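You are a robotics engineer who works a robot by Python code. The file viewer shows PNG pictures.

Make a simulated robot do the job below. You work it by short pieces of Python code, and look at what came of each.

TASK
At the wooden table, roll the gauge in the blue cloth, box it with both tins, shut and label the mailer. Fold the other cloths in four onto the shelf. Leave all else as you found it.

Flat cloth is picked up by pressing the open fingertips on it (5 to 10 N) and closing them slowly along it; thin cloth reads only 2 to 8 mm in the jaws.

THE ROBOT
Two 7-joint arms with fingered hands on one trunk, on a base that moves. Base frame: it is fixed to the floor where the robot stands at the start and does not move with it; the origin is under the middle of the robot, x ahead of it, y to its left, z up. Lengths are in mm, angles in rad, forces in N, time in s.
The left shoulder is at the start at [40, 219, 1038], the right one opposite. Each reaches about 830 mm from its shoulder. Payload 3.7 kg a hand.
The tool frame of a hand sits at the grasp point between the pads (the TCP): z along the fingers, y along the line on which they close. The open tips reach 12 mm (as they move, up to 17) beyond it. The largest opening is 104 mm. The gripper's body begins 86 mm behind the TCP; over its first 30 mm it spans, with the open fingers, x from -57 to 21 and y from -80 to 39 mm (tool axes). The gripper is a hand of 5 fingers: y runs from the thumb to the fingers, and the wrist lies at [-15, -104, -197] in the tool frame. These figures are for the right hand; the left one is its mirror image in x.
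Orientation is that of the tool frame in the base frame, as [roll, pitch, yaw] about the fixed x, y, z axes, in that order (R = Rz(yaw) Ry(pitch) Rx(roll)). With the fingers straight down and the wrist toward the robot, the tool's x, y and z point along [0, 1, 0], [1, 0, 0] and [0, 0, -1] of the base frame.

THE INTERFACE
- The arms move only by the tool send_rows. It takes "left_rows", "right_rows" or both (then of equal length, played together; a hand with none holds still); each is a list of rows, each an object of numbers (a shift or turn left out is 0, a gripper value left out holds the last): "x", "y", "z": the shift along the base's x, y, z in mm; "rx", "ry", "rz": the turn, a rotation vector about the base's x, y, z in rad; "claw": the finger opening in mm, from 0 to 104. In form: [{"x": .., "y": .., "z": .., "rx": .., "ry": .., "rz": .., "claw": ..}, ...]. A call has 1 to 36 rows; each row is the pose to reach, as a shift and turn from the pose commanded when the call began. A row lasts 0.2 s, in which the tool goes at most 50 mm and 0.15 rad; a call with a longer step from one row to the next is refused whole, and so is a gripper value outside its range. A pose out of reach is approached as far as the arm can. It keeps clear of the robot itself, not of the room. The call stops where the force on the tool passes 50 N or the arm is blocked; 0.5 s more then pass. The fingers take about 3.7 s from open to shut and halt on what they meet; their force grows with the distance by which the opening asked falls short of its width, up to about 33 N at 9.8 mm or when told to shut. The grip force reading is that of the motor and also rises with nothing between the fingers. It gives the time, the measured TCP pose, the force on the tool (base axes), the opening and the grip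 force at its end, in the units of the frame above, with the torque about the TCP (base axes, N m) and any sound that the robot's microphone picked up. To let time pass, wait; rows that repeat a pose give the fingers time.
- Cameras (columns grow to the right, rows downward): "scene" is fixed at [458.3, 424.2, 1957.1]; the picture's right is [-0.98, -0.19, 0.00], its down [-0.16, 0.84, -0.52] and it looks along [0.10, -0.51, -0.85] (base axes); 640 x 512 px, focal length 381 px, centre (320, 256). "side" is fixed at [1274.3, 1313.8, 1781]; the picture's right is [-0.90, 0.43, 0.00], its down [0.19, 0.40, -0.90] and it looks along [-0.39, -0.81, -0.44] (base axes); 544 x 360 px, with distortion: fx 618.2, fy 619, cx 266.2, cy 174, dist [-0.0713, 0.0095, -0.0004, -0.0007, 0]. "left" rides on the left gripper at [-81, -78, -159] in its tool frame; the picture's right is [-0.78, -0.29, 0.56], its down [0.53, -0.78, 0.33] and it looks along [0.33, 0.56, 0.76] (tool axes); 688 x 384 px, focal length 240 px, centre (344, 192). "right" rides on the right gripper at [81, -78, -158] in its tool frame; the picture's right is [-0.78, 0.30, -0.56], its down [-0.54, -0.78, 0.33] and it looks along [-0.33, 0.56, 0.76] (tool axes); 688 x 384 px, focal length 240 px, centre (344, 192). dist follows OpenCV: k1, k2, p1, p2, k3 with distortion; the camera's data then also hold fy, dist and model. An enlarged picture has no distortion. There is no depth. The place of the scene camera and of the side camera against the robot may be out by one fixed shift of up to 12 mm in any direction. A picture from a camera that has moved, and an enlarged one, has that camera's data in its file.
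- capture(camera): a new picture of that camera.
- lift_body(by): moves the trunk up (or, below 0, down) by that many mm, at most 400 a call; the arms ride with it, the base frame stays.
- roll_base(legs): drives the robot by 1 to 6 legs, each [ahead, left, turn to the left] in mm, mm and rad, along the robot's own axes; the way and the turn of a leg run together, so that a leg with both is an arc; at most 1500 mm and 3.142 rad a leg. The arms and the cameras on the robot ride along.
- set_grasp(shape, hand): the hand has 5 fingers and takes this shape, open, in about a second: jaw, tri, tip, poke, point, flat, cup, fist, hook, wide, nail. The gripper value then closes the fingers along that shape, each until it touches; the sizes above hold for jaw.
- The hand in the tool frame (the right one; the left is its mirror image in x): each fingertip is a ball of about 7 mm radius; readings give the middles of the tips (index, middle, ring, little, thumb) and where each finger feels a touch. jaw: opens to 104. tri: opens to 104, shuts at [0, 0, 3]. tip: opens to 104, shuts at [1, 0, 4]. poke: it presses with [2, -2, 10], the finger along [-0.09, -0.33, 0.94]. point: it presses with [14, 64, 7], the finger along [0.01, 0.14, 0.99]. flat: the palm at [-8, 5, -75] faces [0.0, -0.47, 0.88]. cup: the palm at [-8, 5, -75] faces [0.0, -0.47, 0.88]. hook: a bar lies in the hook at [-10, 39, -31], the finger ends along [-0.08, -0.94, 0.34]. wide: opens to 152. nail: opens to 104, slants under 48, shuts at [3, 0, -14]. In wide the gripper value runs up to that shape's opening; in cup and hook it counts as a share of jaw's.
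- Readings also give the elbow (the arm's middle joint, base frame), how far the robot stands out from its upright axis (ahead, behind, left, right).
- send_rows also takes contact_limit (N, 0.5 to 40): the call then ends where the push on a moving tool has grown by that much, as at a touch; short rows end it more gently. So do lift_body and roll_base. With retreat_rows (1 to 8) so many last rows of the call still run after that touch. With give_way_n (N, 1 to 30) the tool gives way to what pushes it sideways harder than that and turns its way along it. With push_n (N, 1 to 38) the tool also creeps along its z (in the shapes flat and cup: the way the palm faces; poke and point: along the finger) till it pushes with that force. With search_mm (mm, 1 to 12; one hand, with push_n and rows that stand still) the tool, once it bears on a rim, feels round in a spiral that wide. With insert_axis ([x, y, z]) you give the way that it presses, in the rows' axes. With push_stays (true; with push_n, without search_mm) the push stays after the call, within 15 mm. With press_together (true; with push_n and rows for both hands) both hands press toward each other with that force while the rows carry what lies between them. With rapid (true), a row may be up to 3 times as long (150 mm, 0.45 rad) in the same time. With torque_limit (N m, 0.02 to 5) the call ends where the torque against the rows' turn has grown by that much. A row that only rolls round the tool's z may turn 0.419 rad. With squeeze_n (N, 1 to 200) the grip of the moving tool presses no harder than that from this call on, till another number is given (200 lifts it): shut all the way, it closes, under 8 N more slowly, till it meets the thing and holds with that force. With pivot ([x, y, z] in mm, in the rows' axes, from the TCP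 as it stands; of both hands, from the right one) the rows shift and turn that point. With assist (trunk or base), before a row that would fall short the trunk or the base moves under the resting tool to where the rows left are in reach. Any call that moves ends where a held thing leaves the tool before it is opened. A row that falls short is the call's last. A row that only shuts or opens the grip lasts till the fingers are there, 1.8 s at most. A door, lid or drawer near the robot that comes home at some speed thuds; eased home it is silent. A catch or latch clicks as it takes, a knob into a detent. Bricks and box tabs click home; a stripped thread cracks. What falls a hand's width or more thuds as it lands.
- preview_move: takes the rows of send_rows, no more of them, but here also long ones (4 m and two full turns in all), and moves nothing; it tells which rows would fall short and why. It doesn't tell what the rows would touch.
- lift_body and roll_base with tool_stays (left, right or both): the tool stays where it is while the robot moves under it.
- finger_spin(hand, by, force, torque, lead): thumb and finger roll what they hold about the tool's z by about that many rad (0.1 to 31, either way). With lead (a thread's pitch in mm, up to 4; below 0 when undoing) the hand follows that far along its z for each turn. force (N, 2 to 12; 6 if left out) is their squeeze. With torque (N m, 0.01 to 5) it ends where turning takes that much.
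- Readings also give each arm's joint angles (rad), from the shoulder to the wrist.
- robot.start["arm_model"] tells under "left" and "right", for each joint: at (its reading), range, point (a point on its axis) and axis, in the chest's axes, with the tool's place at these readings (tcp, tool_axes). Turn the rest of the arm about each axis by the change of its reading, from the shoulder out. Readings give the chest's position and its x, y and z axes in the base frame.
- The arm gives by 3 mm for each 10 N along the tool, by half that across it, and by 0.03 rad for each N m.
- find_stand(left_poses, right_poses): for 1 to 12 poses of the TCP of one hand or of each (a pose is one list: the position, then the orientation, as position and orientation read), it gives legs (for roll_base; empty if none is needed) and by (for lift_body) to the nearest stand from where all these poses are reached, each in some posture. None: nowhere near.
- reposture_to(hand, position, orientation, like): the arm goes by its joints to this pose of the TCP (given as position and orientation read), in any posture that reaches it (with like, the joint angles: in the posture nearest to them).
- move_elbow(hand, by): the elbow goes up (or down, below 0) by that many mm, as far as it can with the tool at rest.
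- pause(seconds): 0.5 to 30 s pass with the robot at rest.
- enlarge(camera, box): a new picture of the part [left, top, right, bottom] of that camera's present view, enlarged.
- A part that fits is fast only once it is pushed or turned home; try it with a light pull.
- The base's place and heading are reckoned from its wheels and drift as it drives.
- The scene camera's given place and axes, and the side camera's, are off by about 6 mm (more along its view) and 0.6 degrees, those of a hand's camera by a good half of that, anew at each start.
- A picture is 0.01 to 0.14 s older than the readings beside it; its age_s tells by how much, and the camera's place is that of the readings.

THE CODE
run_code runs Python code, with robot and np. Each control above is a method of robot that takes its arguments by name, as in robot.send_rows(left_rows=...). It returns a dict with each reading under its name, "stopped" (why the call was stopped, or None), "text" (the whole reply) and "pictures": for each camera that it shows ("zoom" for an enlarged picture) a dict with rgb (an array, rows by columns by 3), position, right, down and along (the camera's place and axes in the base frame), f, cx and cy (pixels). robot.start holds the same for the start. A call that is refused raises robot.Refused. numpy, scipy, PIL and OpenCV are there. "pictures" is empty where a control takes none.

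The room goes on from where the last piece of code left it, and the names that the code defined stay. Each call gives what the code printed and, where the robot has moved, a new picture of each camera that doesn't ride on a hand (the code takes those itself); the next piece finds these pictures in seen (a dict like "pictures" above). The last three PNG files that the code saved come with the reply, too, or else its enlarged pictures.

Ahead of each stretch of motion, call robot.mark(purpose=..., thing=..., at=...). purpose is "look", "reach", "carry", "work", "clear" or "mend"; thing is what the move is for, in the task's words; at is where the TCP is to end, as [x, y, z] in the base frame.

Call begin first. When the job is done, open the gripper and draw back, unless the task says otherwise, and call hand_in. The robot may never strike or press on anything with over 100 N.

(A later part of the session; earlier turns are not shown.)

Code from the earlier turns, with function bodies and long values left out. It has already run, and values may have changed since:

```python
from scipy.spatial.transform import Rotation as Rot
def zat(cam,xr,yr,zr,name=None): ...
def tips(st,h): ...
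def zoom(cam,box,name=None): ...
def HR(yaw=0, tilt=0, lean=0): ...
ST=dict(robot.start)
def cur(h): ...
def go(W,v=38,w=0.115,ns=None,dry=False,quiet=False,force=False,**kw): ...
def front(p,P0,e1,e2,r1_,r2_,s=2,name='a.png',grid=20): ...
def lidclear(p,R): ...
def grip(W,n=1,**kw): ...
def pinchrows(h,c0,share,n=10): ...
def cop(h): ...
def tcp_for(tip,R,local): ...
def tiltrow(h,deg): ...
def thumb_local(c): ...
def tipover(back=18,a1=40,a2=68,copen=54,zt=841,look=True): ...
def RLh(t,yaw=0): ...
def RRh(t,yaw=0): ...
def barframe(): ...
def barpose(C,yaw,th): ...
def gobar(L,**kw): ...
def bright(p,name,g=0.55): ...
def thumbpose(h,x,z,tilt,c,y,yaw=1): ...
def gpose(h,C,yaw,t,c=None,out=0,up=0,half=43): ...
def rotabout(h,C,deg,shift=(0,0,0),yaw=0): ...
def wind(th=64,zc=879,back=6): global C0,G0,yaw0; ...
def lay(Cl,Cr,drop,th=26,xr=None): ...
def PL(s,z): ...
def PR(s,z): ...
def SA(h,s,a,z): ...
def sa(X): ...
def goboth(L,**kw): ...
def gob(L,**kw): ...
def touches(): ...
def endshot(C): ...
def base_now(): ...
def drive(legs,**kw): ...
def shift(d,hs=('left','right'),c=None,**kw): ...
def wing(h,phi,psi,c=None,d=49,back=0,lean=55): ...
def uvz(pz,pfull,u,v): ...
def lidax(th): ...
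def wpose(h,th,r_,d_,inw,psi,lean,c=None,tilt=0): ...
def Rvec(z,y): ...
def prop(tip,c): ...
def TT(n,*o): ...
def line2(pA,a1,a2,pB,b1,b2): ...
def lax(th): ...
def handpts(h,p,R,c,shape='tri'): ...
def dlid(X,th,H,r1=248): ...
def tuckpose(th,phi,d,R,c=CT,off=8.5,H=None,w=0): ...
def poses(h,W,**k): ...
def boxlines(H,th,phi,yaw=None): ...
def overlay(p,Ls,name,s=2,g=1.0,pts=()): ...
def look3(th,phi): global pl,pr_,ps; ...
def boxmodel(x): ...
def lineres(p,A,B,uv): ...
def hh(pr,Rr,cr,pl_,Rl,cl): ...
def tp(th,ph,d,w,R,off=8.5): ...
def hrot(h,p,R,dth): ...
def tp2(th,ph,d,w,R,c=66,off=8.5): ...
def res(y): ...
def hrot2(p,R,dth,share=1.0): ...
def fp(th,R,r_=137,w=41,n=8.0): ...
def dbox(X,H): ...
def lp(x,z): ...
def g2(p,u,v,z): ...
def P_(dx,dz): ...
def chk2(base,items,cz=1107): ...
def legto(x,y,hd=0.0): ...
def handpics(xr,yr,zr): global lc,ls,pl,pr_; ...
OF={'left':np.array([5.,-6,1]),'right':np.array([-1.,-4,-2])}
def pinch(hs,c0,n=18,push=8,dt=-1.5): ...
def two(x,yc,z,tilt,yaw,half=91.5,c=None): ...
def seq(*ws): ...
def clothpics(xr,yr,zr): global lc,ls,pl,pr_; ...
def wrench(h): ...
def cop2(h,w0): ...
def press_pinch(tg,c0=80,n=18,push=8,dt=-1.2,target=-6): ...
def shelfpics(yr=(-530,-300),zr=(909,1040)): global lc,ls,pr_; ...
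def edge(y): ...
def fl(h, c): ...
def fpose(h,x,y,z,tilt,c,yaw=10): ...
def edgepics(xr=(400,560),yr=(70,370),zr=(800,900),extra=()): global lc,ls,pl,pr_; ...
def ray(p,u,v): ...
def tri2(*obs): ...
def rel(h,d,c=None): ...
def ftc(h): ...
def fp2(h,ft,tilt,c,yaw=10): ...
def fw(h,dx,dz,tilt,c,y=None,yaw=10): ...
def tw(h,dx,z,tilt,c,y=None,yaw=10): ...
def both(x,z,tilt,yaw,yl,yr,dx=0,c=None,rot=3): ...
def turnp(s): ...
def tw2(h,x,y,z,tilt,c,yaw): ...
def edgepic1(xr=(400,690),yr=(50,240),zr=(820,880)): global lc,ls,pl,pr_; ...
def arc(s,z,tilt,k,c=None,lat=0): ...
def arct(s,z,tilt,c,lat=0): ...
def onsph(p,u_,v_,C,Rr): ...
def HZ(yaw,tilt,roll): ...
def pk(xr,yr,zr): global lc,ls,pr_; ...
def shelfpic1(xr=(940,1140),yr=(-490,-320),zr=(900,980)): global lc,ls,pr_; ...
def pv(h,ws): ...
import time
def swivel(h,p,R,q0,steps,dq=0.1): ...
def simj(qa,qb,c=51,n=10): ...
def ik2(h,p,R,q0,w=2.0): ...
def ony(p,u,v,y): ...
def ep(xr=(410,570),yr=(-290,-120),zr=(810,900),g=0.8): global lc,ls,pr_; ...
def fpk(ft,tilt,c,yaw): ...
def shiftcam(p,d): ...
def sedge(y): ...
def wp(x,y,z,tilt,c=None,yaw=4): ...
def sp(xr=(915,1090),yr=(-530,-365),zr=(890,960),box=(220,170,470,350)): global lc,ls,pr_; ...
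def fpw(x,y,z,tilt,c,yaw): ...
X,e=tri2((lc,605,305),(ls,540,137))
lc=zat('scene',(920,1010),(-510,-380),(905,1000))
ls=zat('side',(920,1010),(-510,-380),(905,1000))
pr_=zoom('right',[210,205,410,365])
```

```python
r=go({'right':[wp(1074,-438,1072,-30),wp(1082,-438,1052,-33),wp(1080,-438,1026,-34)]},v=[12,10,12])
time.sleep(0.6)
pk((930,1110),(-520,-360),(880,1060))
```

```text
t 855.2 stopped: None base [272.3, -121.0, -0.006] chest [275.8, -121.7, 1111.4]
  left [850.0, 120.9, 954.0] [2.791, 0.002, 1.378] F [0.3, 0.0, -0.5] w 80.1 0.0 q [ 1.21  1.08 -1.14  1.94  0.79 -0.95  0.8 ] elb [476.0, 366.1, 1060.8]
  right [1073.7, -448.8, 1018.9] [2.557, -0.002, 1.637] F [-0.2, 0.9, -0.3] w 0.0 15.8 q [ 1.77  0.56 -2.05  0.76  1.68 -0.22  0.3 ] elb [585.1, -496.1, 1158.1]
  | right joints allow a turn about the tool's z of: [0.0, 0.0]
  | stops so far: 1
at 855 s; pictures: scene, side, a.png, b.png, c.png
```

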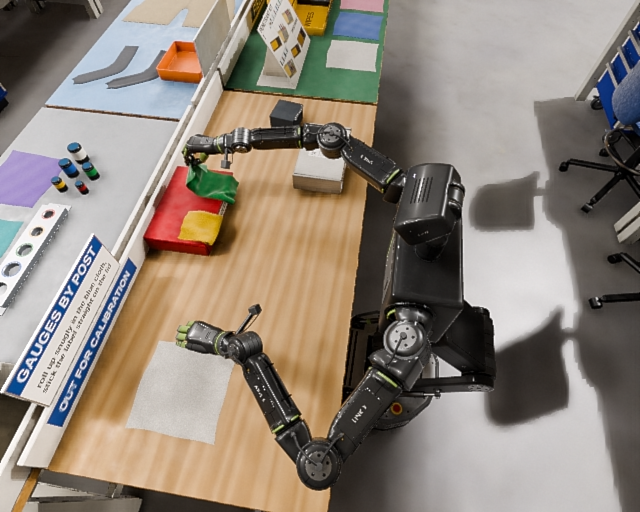

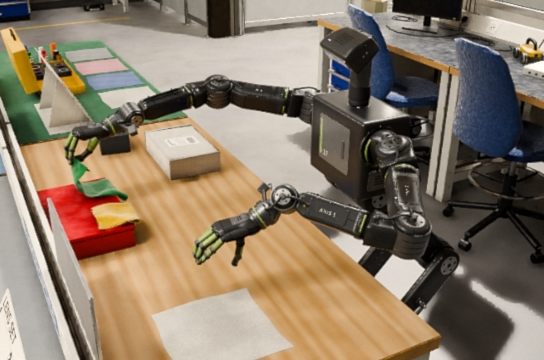

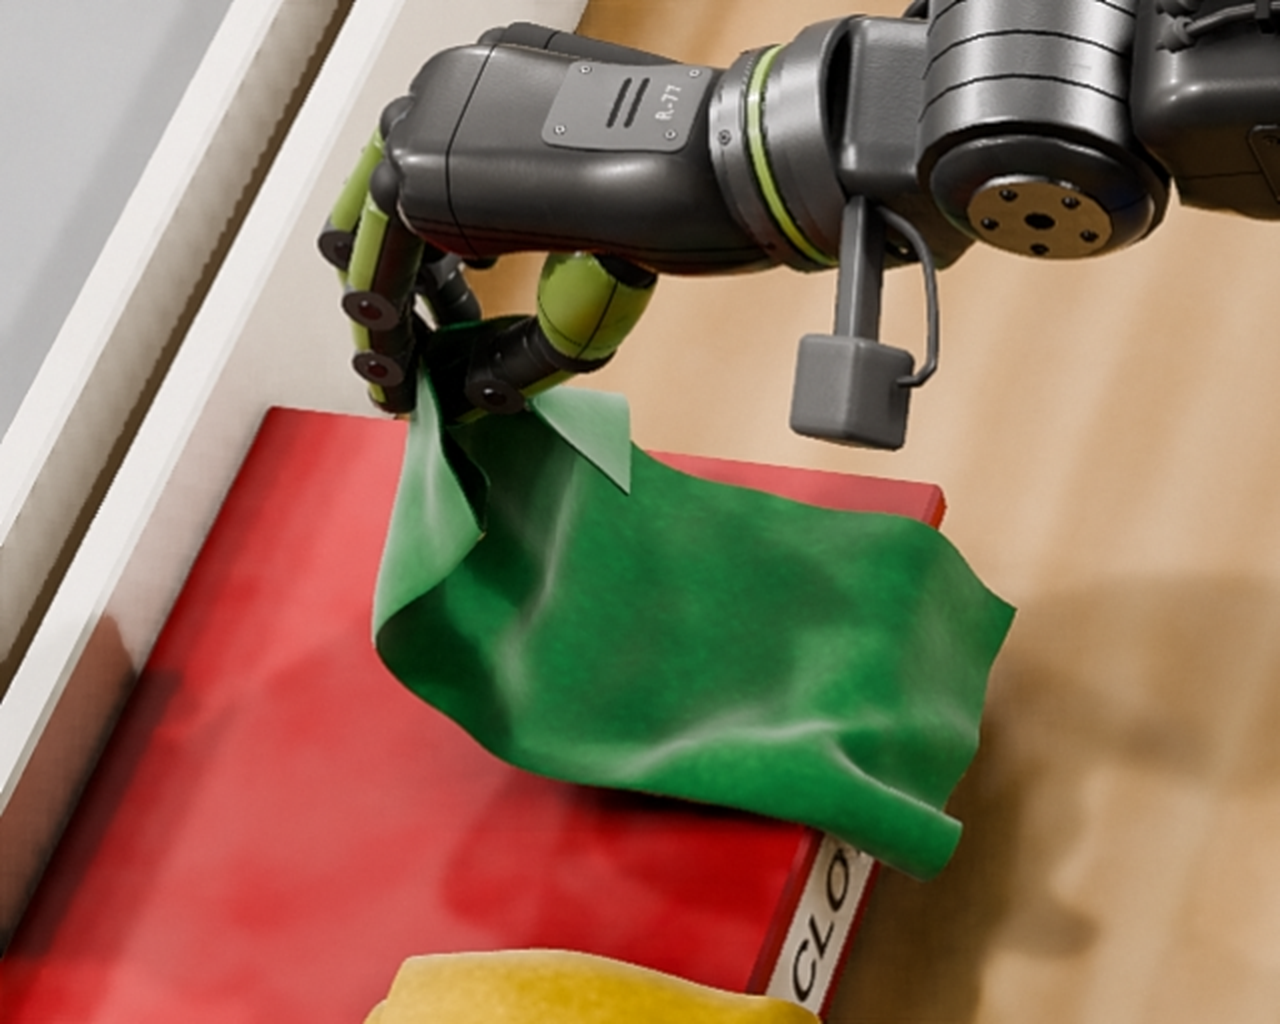

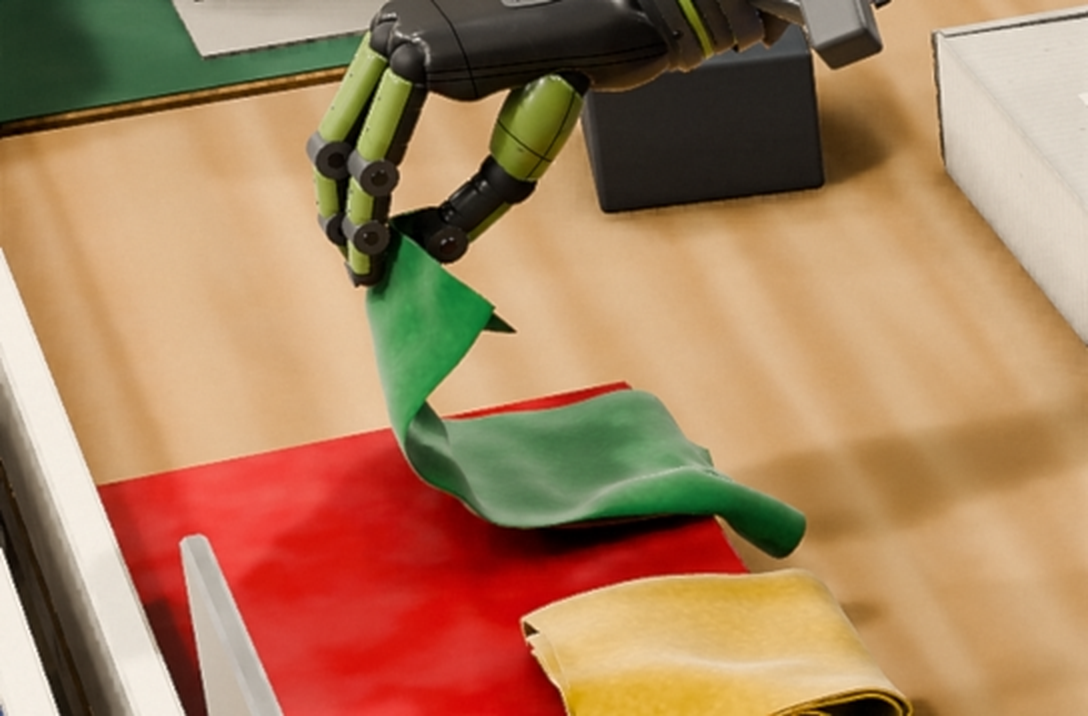

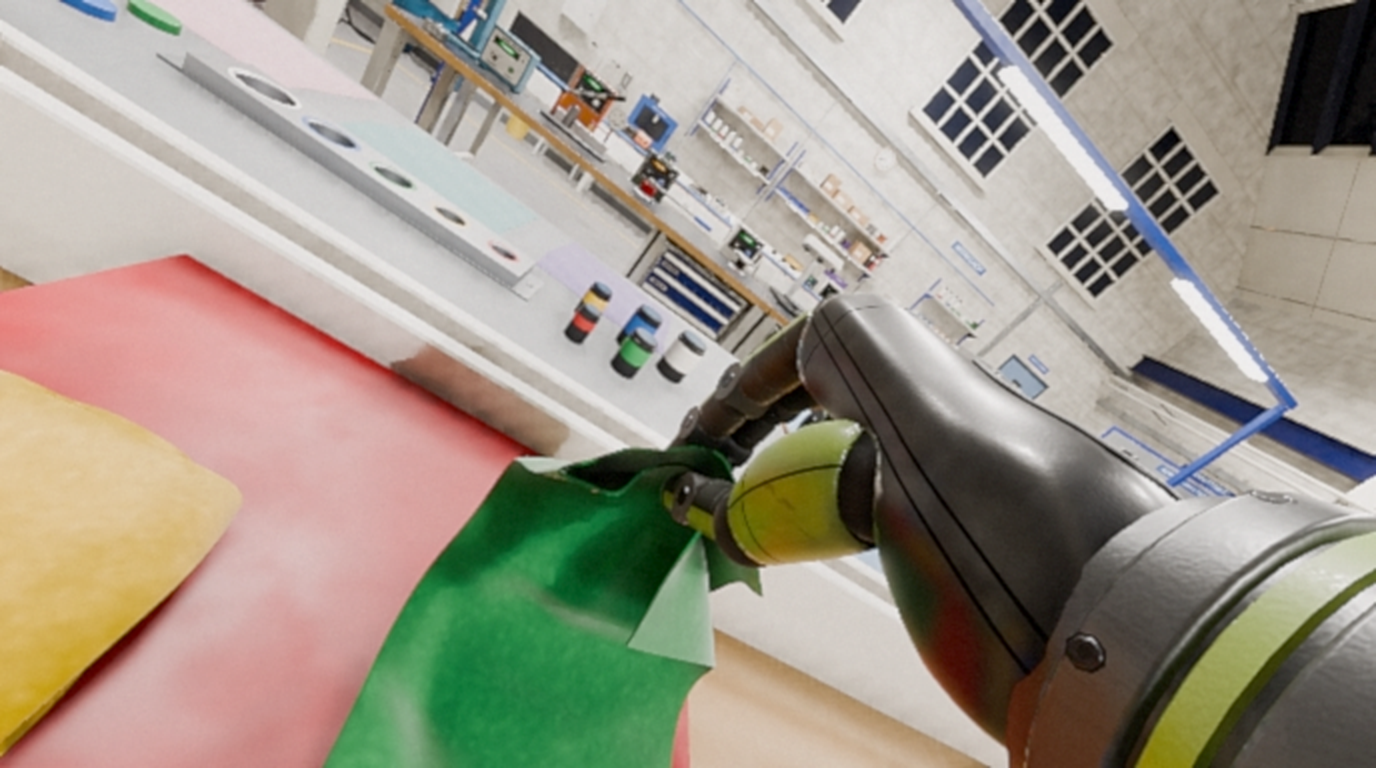

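```python
print(tri2((lc,945,858),(ls,795,538)),tri2((lc,1016,609),(ls,706,448)))
robot.mark(purpose='work',thing='green cloth',at=[952,-448,955])
r=go({'right':[wp(1042,-438,1016,-38),wp(998,-437,994,-44),wp(962,-436,962,-50)]},v=[14,14,14])
time.sleep(0.5)
sp(xr=(900,1090),zr=(880,980),box=(215,180,465,380))
```

```text
(array([ 938.78, -395.52,  887.98]), [0.0, 0.0]) (array([ 950.73, -501.9 ,  882.51]), [0.6, 0.6])
t 858.6 stopped: None base [272.3, -121.0, -0.006] chest [274.9, -122.4, 1111.4]
  left [850.0, 120.4, 954.0] [2.791, 0.002, 1.378] F [0.1, 0.0, -0.5] w 80.1 0.1 q [ 1.21  1.07 -1.14  1.93  0.79 -0.94  0.8 ] elb [476.0, 366.1, 1059.9]
  right [955.6, -446.6, 955.0] [2.272, -0.005, 1.639] F [-0.1, 0.7, -0.1] w 0.0 15.6 q [ 1.08  1.02 -1.22  1.57 -0.29 -0.44  1.64] elb [473.9, -601.8, 1031.2]
  | right joints allow a turn about the tool's z of: [3.665, -5.411]
  | stops so far: 1
at 859 s; pictures: scene, side, a.png, b.png, c.png
```

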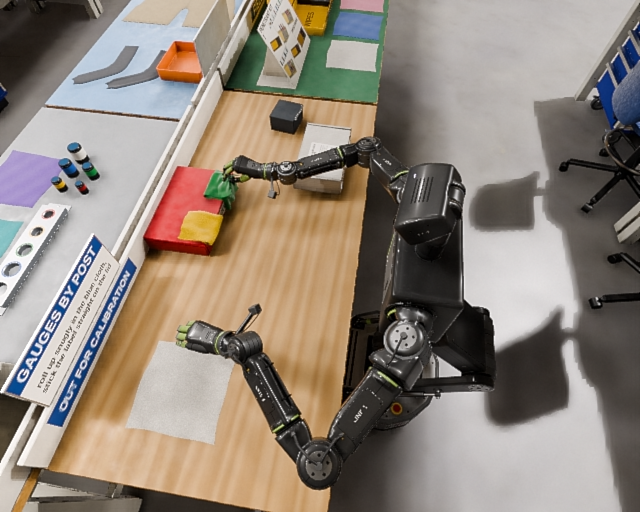

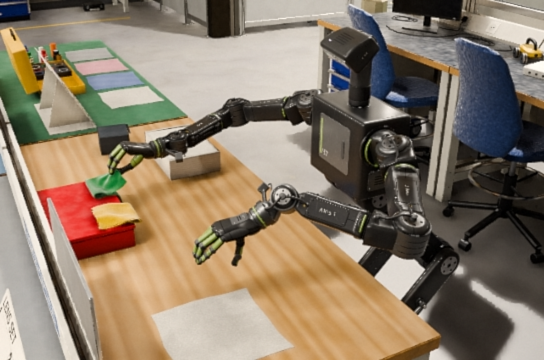

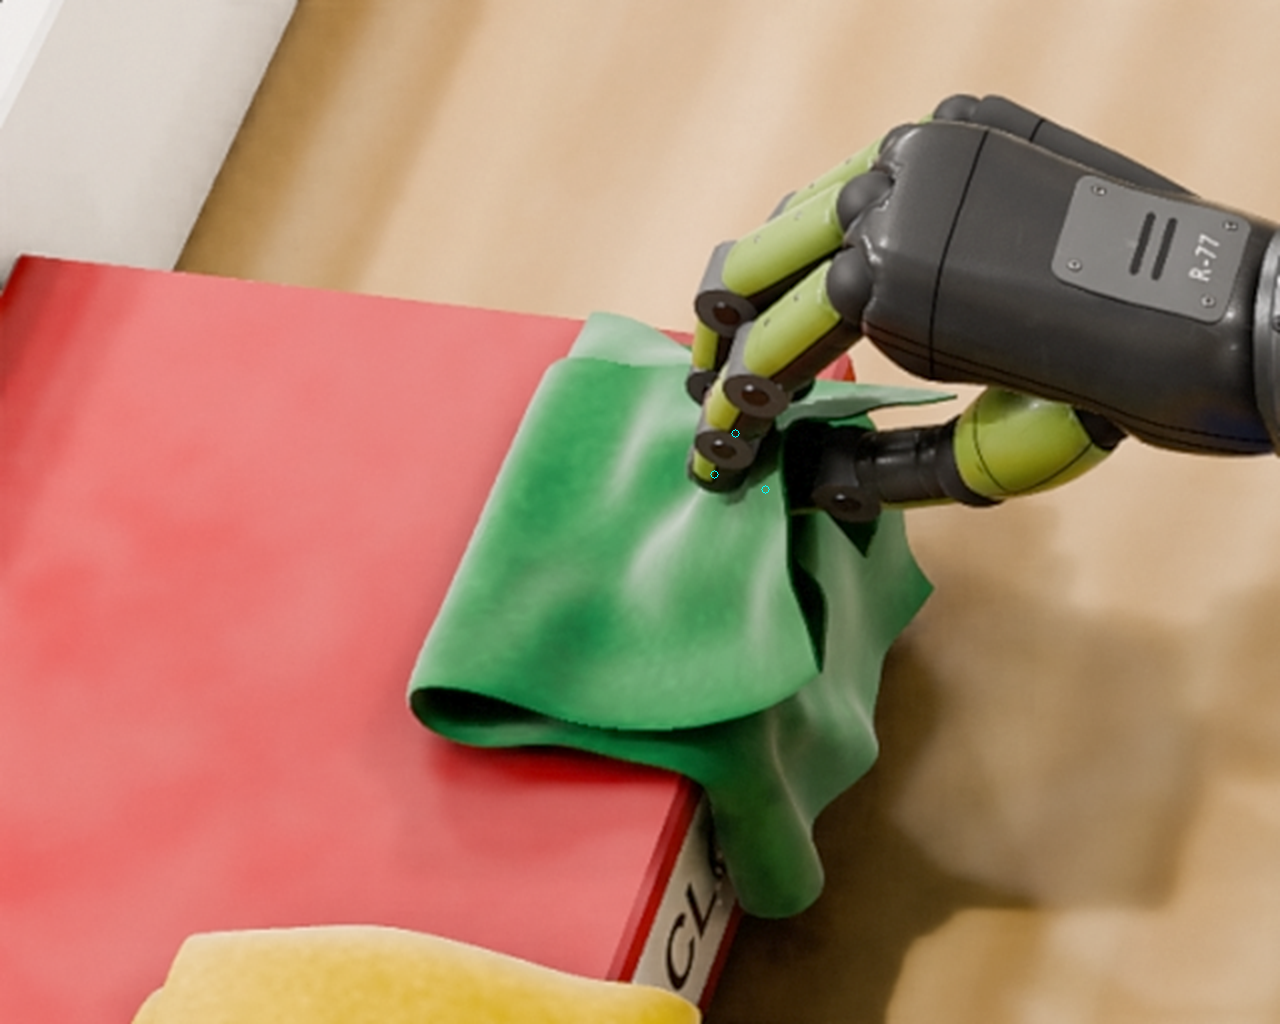

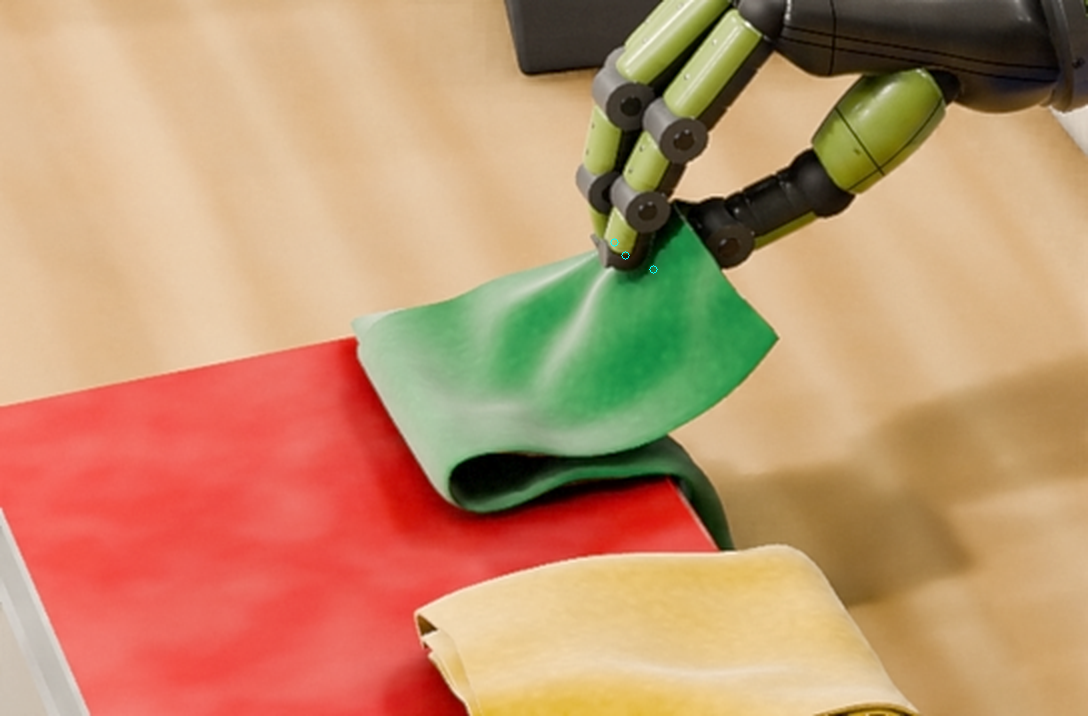

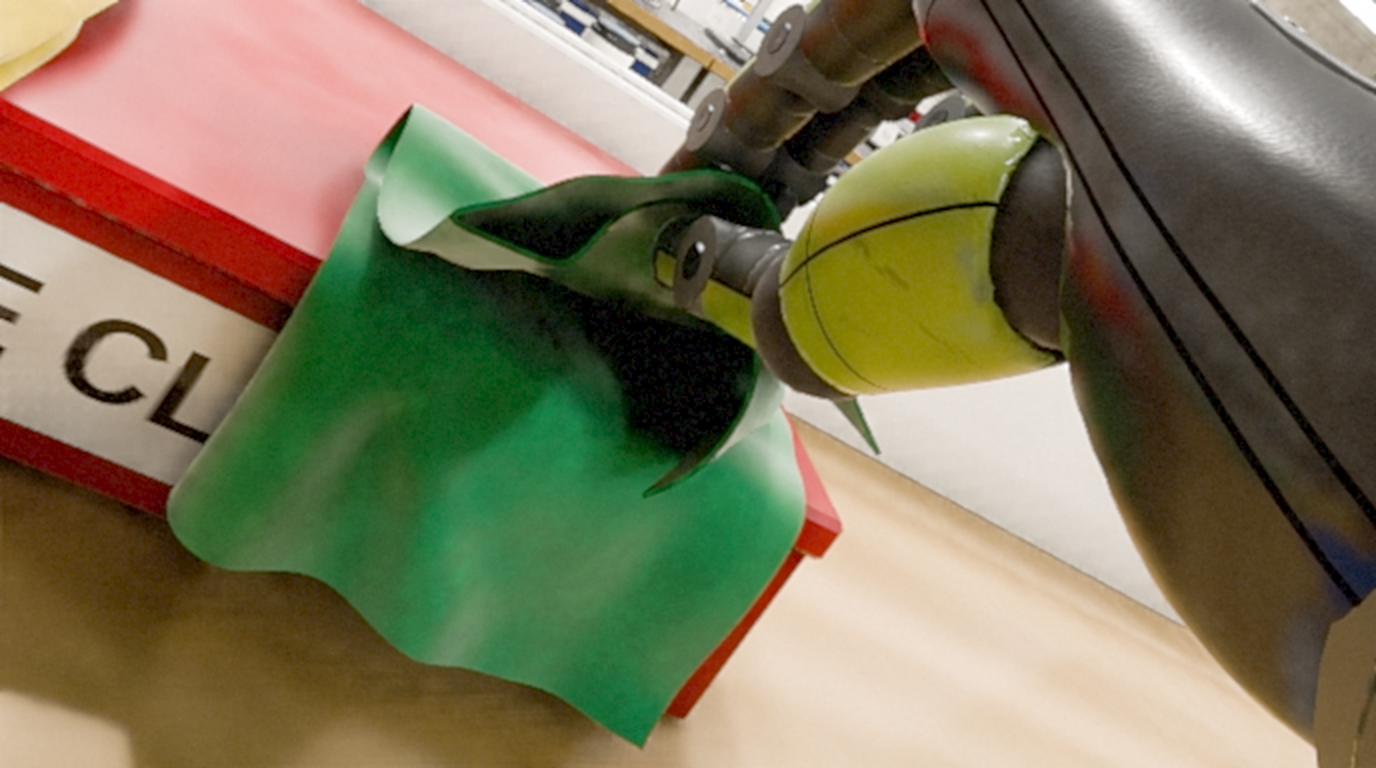

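```python
print('fold',tri2((lc,410,697),(ls,448,478)),'top L',tri2((lc,821,672),(ls,777,339)))
robot.mark(purpose='mend',thing='green cloth',at=[1080,-448,1022])
r=go({'right':[wp(1005,-437,1012,-43),wp(1055,-438,1072,-35),wp(1080,-438,1090,-33),wp(1090,-438,1062,-35),wp(1086,-438,1028,-36)]},v=[22,22,12,12,14])
time.sleep(0.6)
pk((930,1110),(-520,-360),(880,1060))
```

```text
fold (array([1037.43, -380.73,  925.99]), [0.1, 0.1]) top L (array([ 934.19, -391.64,  945.52]), [0.2, 0.2])
t 863.1 stopped: None base [272.3, -121.0, -0.006] chest [275.7, -121.8, 1111.2]
  left [849.9, 120.9, 954.0] [2.791, 0.002, 1.378] F [0.2, -0.2, -0.4] w 80.1 0.1 q [ 1.21  1.08 -1.14  1.94  0.8  -0.95  0.8 ] elb [476.0, 366.1, 1059.9]
  right [1078.9, -449.1, 1022.0] [2.518, -0.004, 1.637] F [-0.7, 1.0, 0.0] w 0.0 16.1 q [ 1.74  0.56 -1.99  0.74  1.6  -0.2   0.33] elb [586.0, -496.0, 1149.9]
  | right joints allow a turn about the tool's z of: [0.0, 0.0]
  | stops so far: 1
at 863 s; pictures: scene, side, a.png, b.png, c.png
```

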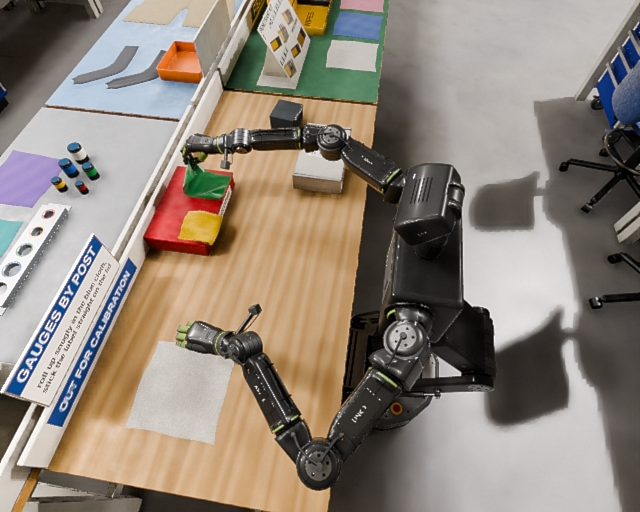

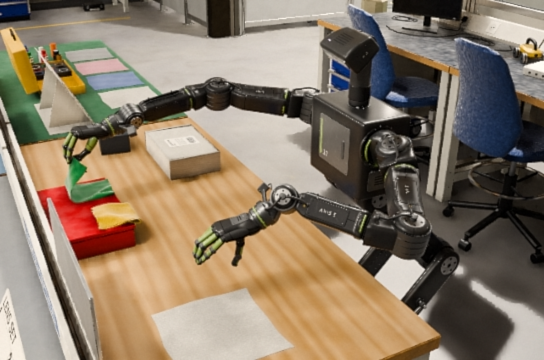

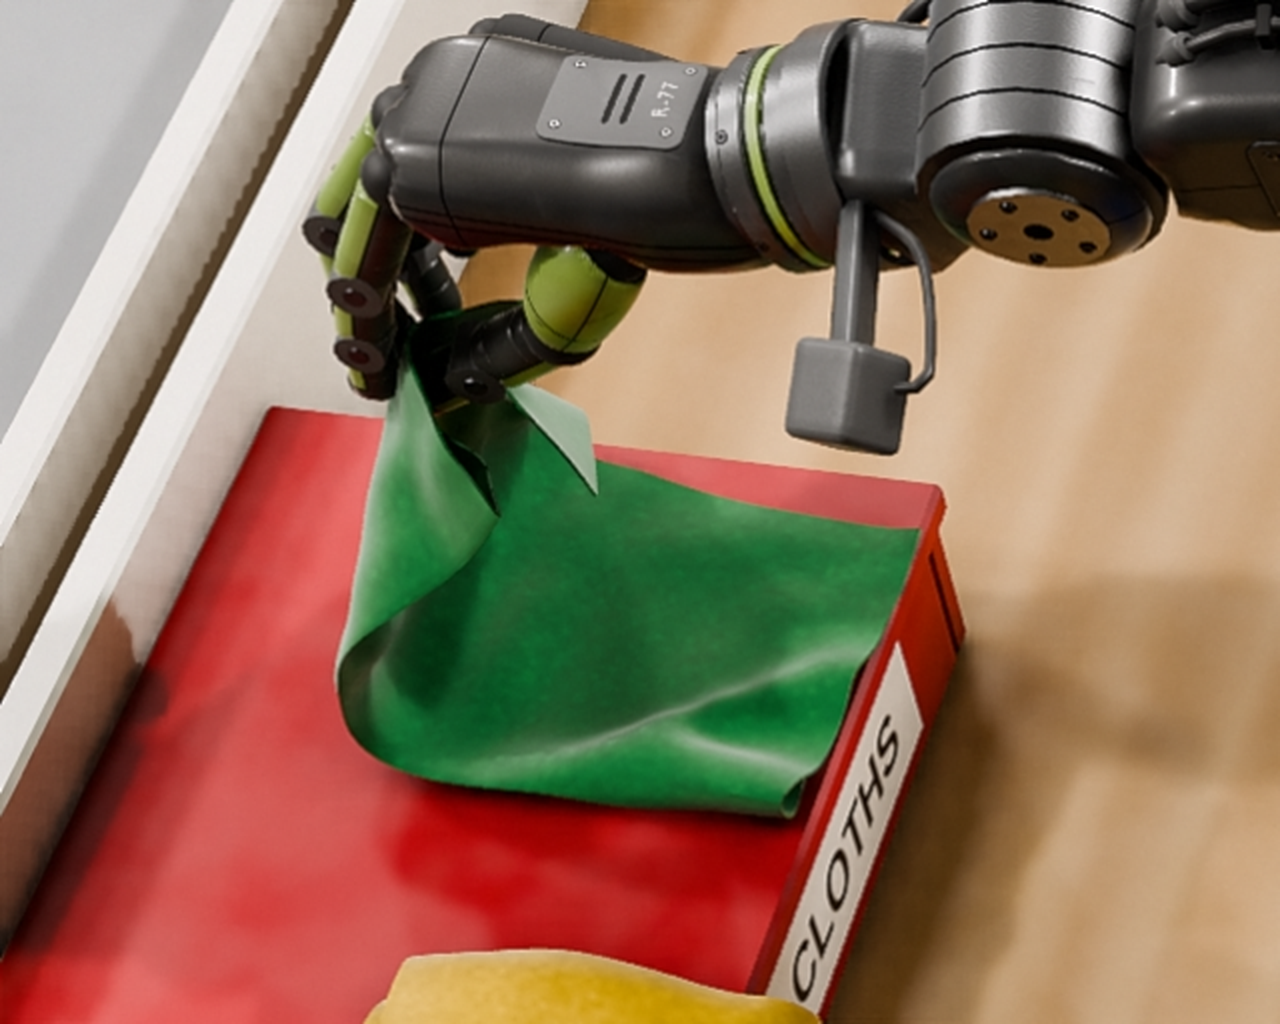

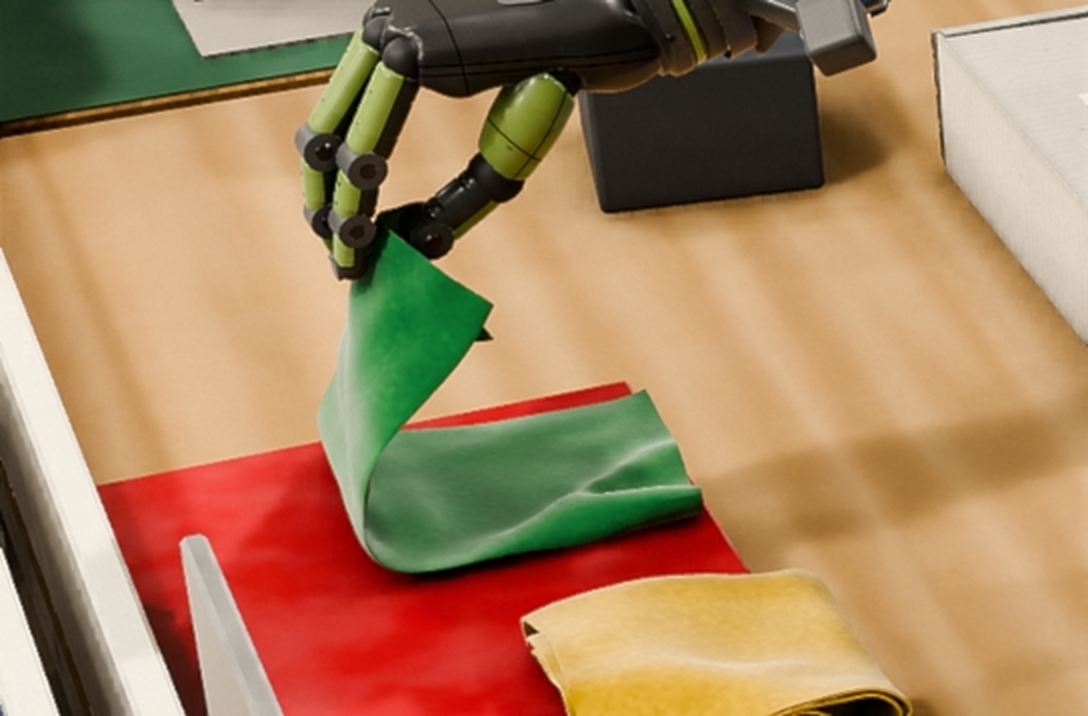

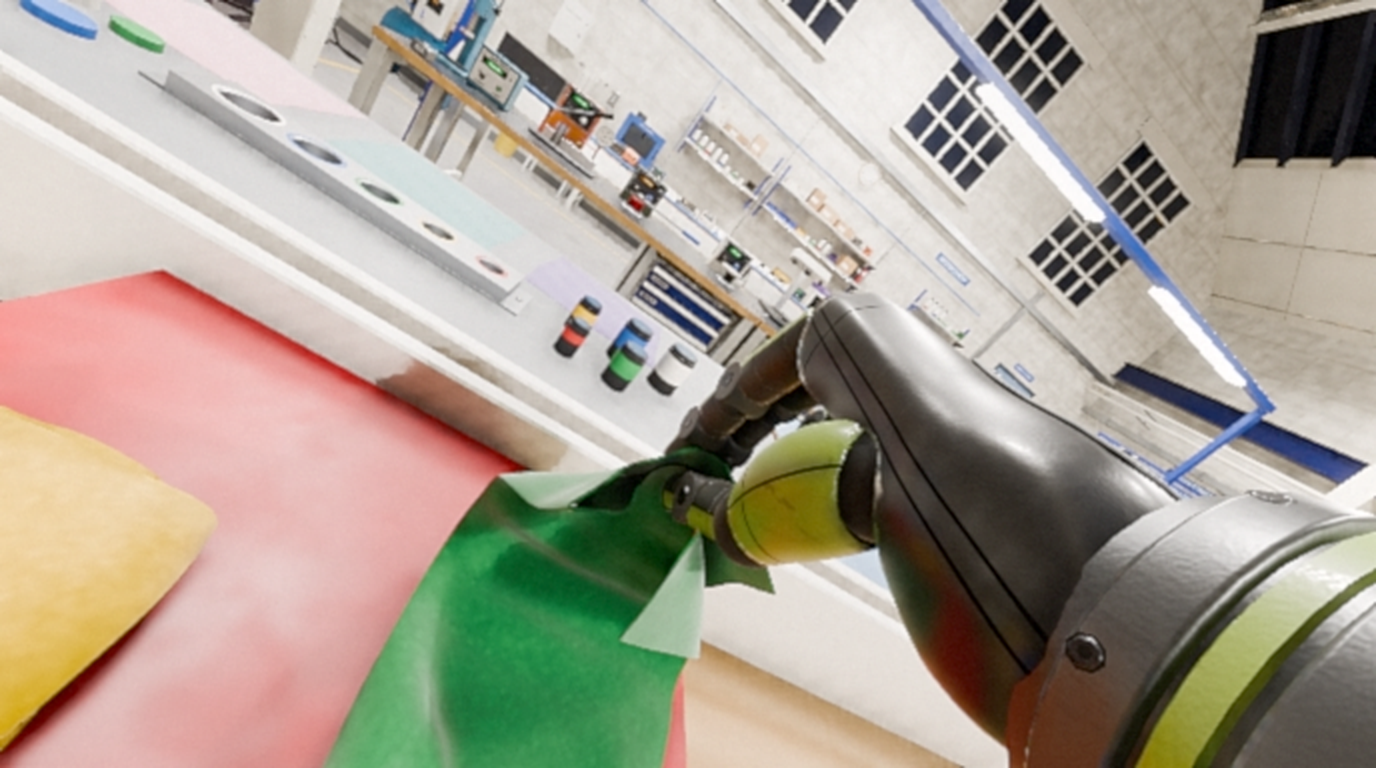

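```python
print(tri2((lc,918,528),(ls,645,390)),tri2((lc,793,812),(ls,701,508)))
robot.mark(purpose='work',thing='green cloth',at=[952,-448,945])
r=go({'right':[wp(1042,-439,1008,-40),wp(997,-440,984,-45),wp(960,-441,952,-50)]},v=[16,16,14])
time.sleep(0.5)
sp(xr=(910,1110),zr=(880,980),box=(215,180,465,380))
```

```text
(array([ 974.32, -498.02,  917.1 ]), [0.2, 0.2]) (array([ 976.75, -383.13,  915.63]), [0.4, 0.4])
t 866.4 stopped: None base [272.3, -121.0, -0.006] chest [275.1, -122.2, 1112.3]
  left [850.0, 120.4, 954.0] [2.791, 0.002, 1.378] F [0.2, 0.0, -0.6] w 80.1 0.0 q [ 1.21  1.07 -1.14  1.93  0.79 -0.94  0.8 ] elb [476.0, 366.0, 1060.8]
  right [952.9, -451.2, 945.4] [2.272, -0.003, 1.636] F [-0.1, 0.6, 0.1] w 0.0 16.1 q [ 0.99  1.01 -1.13  1.57 -0.31 -0.43  1.61] elb [467.9, -600.9, 1019.0]
  | right joints allow a turn about the tool's z of: [3.84, -5.236]
  | stops so far: 1
at 866 s; pictures: scene, side, a.png, b.png, c.png
```

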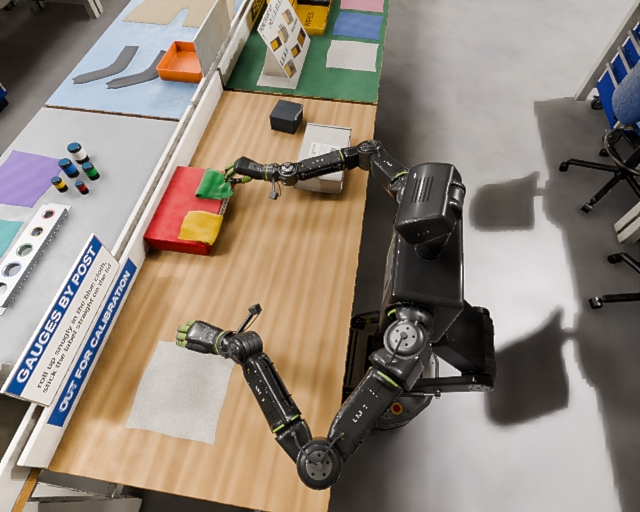

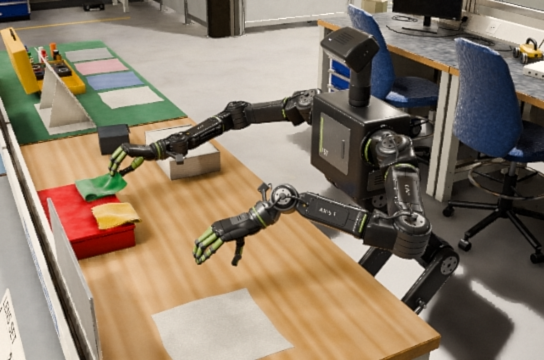

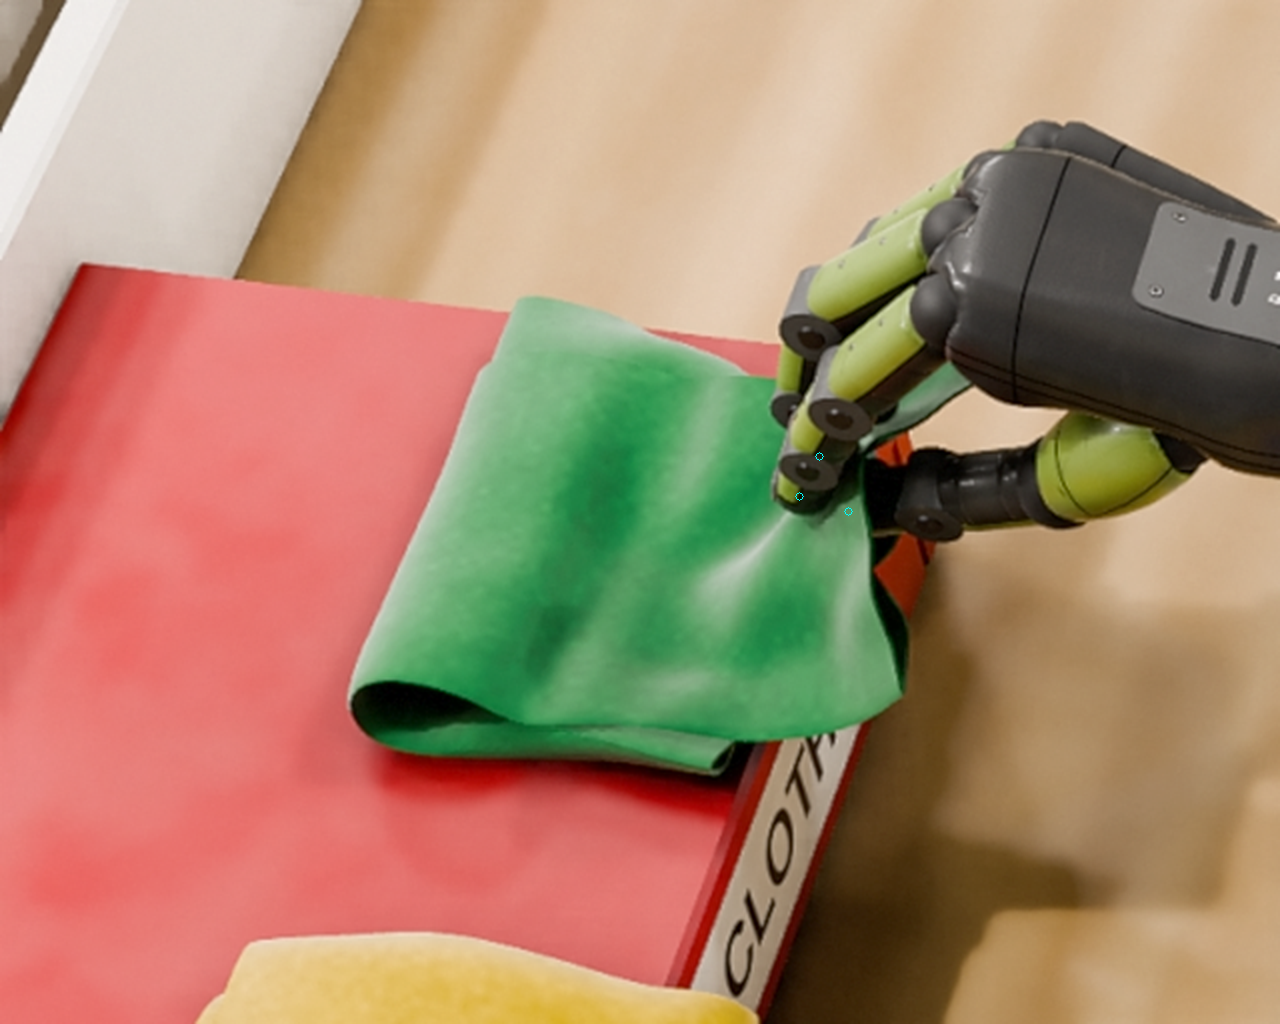

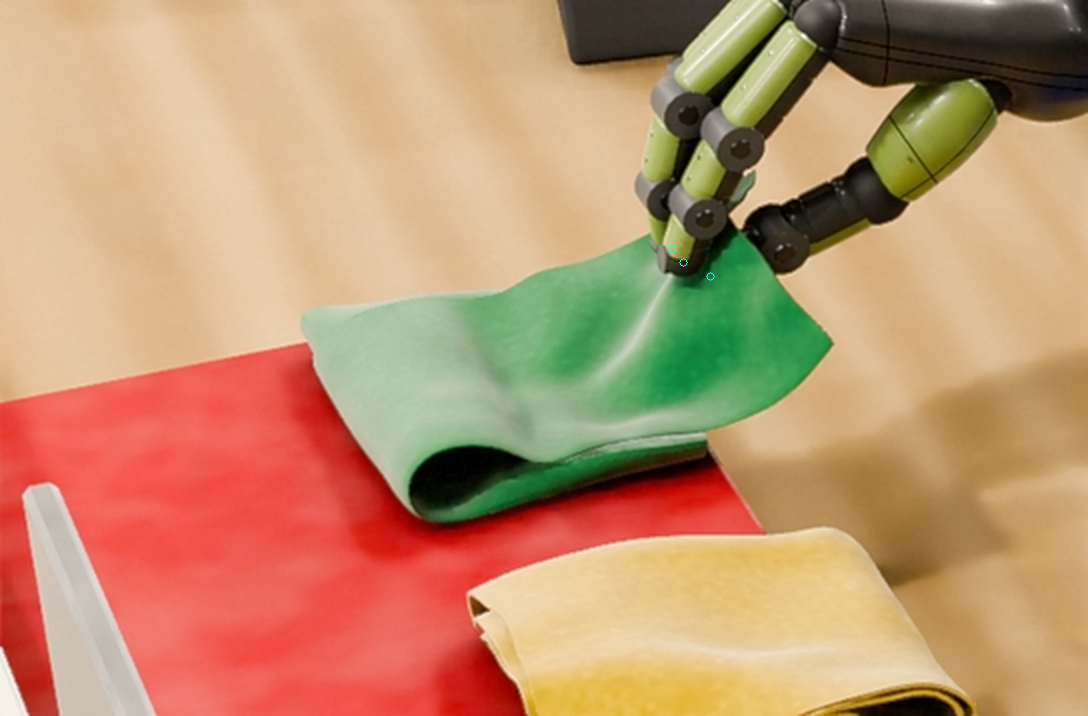

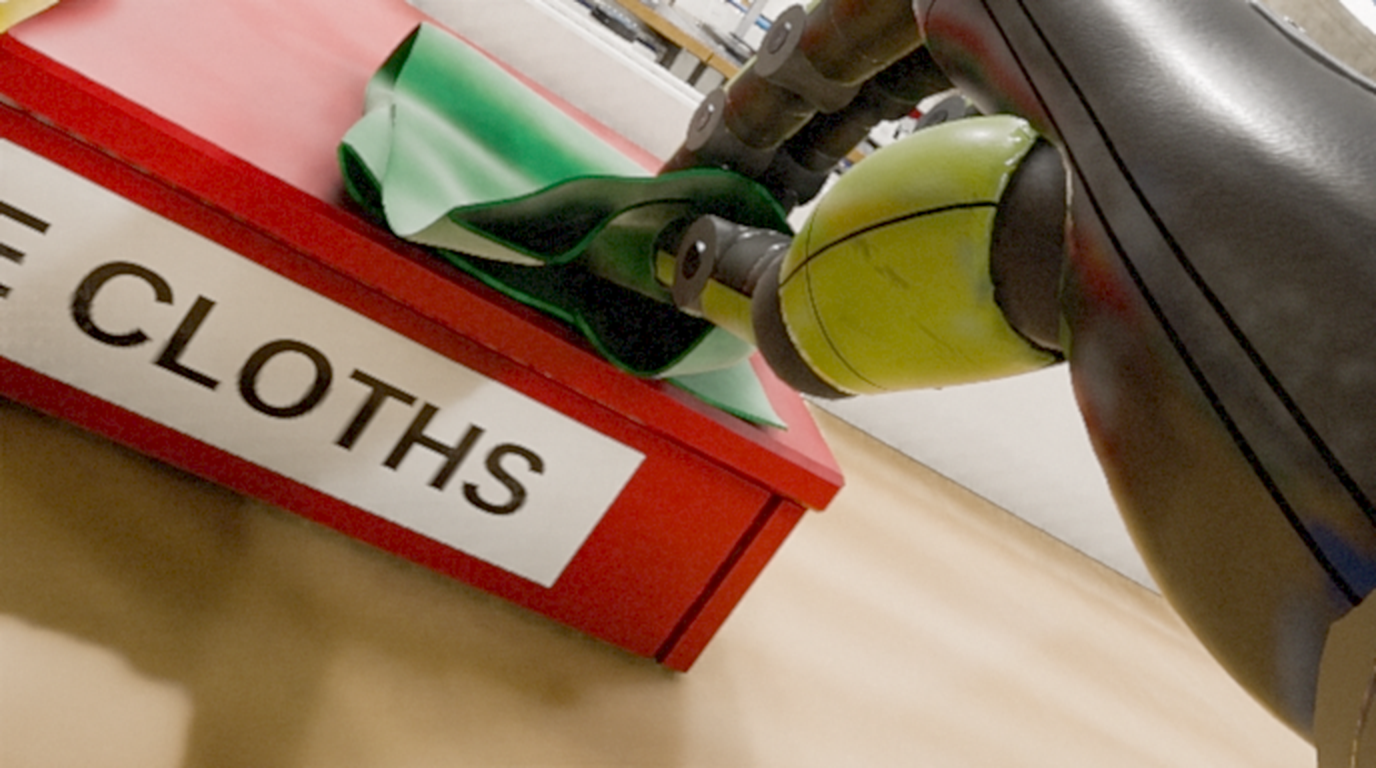

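```python
def Rxw(a): return Rot.from_rotvec([np.radians(a),0,0]).as_matrix()
def wr(x,y,z,tilt,roll,c=None,yaw=4): return (np.array([x,y,z],float)+OF['right'],Rxw(roll)@HR(yaw,tilt),c)
robot.mark(purpose='mend',thing='green cloth',at=[983,-456,975])
r=go({'right':[wr(975,-444,978,-50,-14),wr(990,-446,984,-50,-30)]},v=[12,8])
time.sleep(0.5)
sp(xr=(930,1120),zr=(895,1000),box=(215,180,465,380))
```

```text
t 868.0 stopped: None base [272.3, -121.0, -0.006] chest [275.2, -122.0, 1111.5]
  left [850.1, 120.6, 954.1] [2.791, 0.002, 1.378] F [0.1, 0.0, -0.6] w 80.1 0.0 q [ 1.21  1.07 -1.14  1.93  0.79 -0.94  0.8 ] elb [476.0, 366.0, 1060.8]
  right [983.9, -456.3, 977.0] [2.315, 0.52, 1.65] F [-0.4, 0.6, -0.1] w 0.0 16.1 q [ 1.33  0.95 -1.46  1.49 -0.14 -0.5   1.1 ] elb [503.9, -590.0, 1066.1]
  | right joints allow a turn about the tool's z of: [3.316, -0.873]
  | stops so far: 1
at 869 s; pictures: scene, side, a.png, b.png, c.png
```

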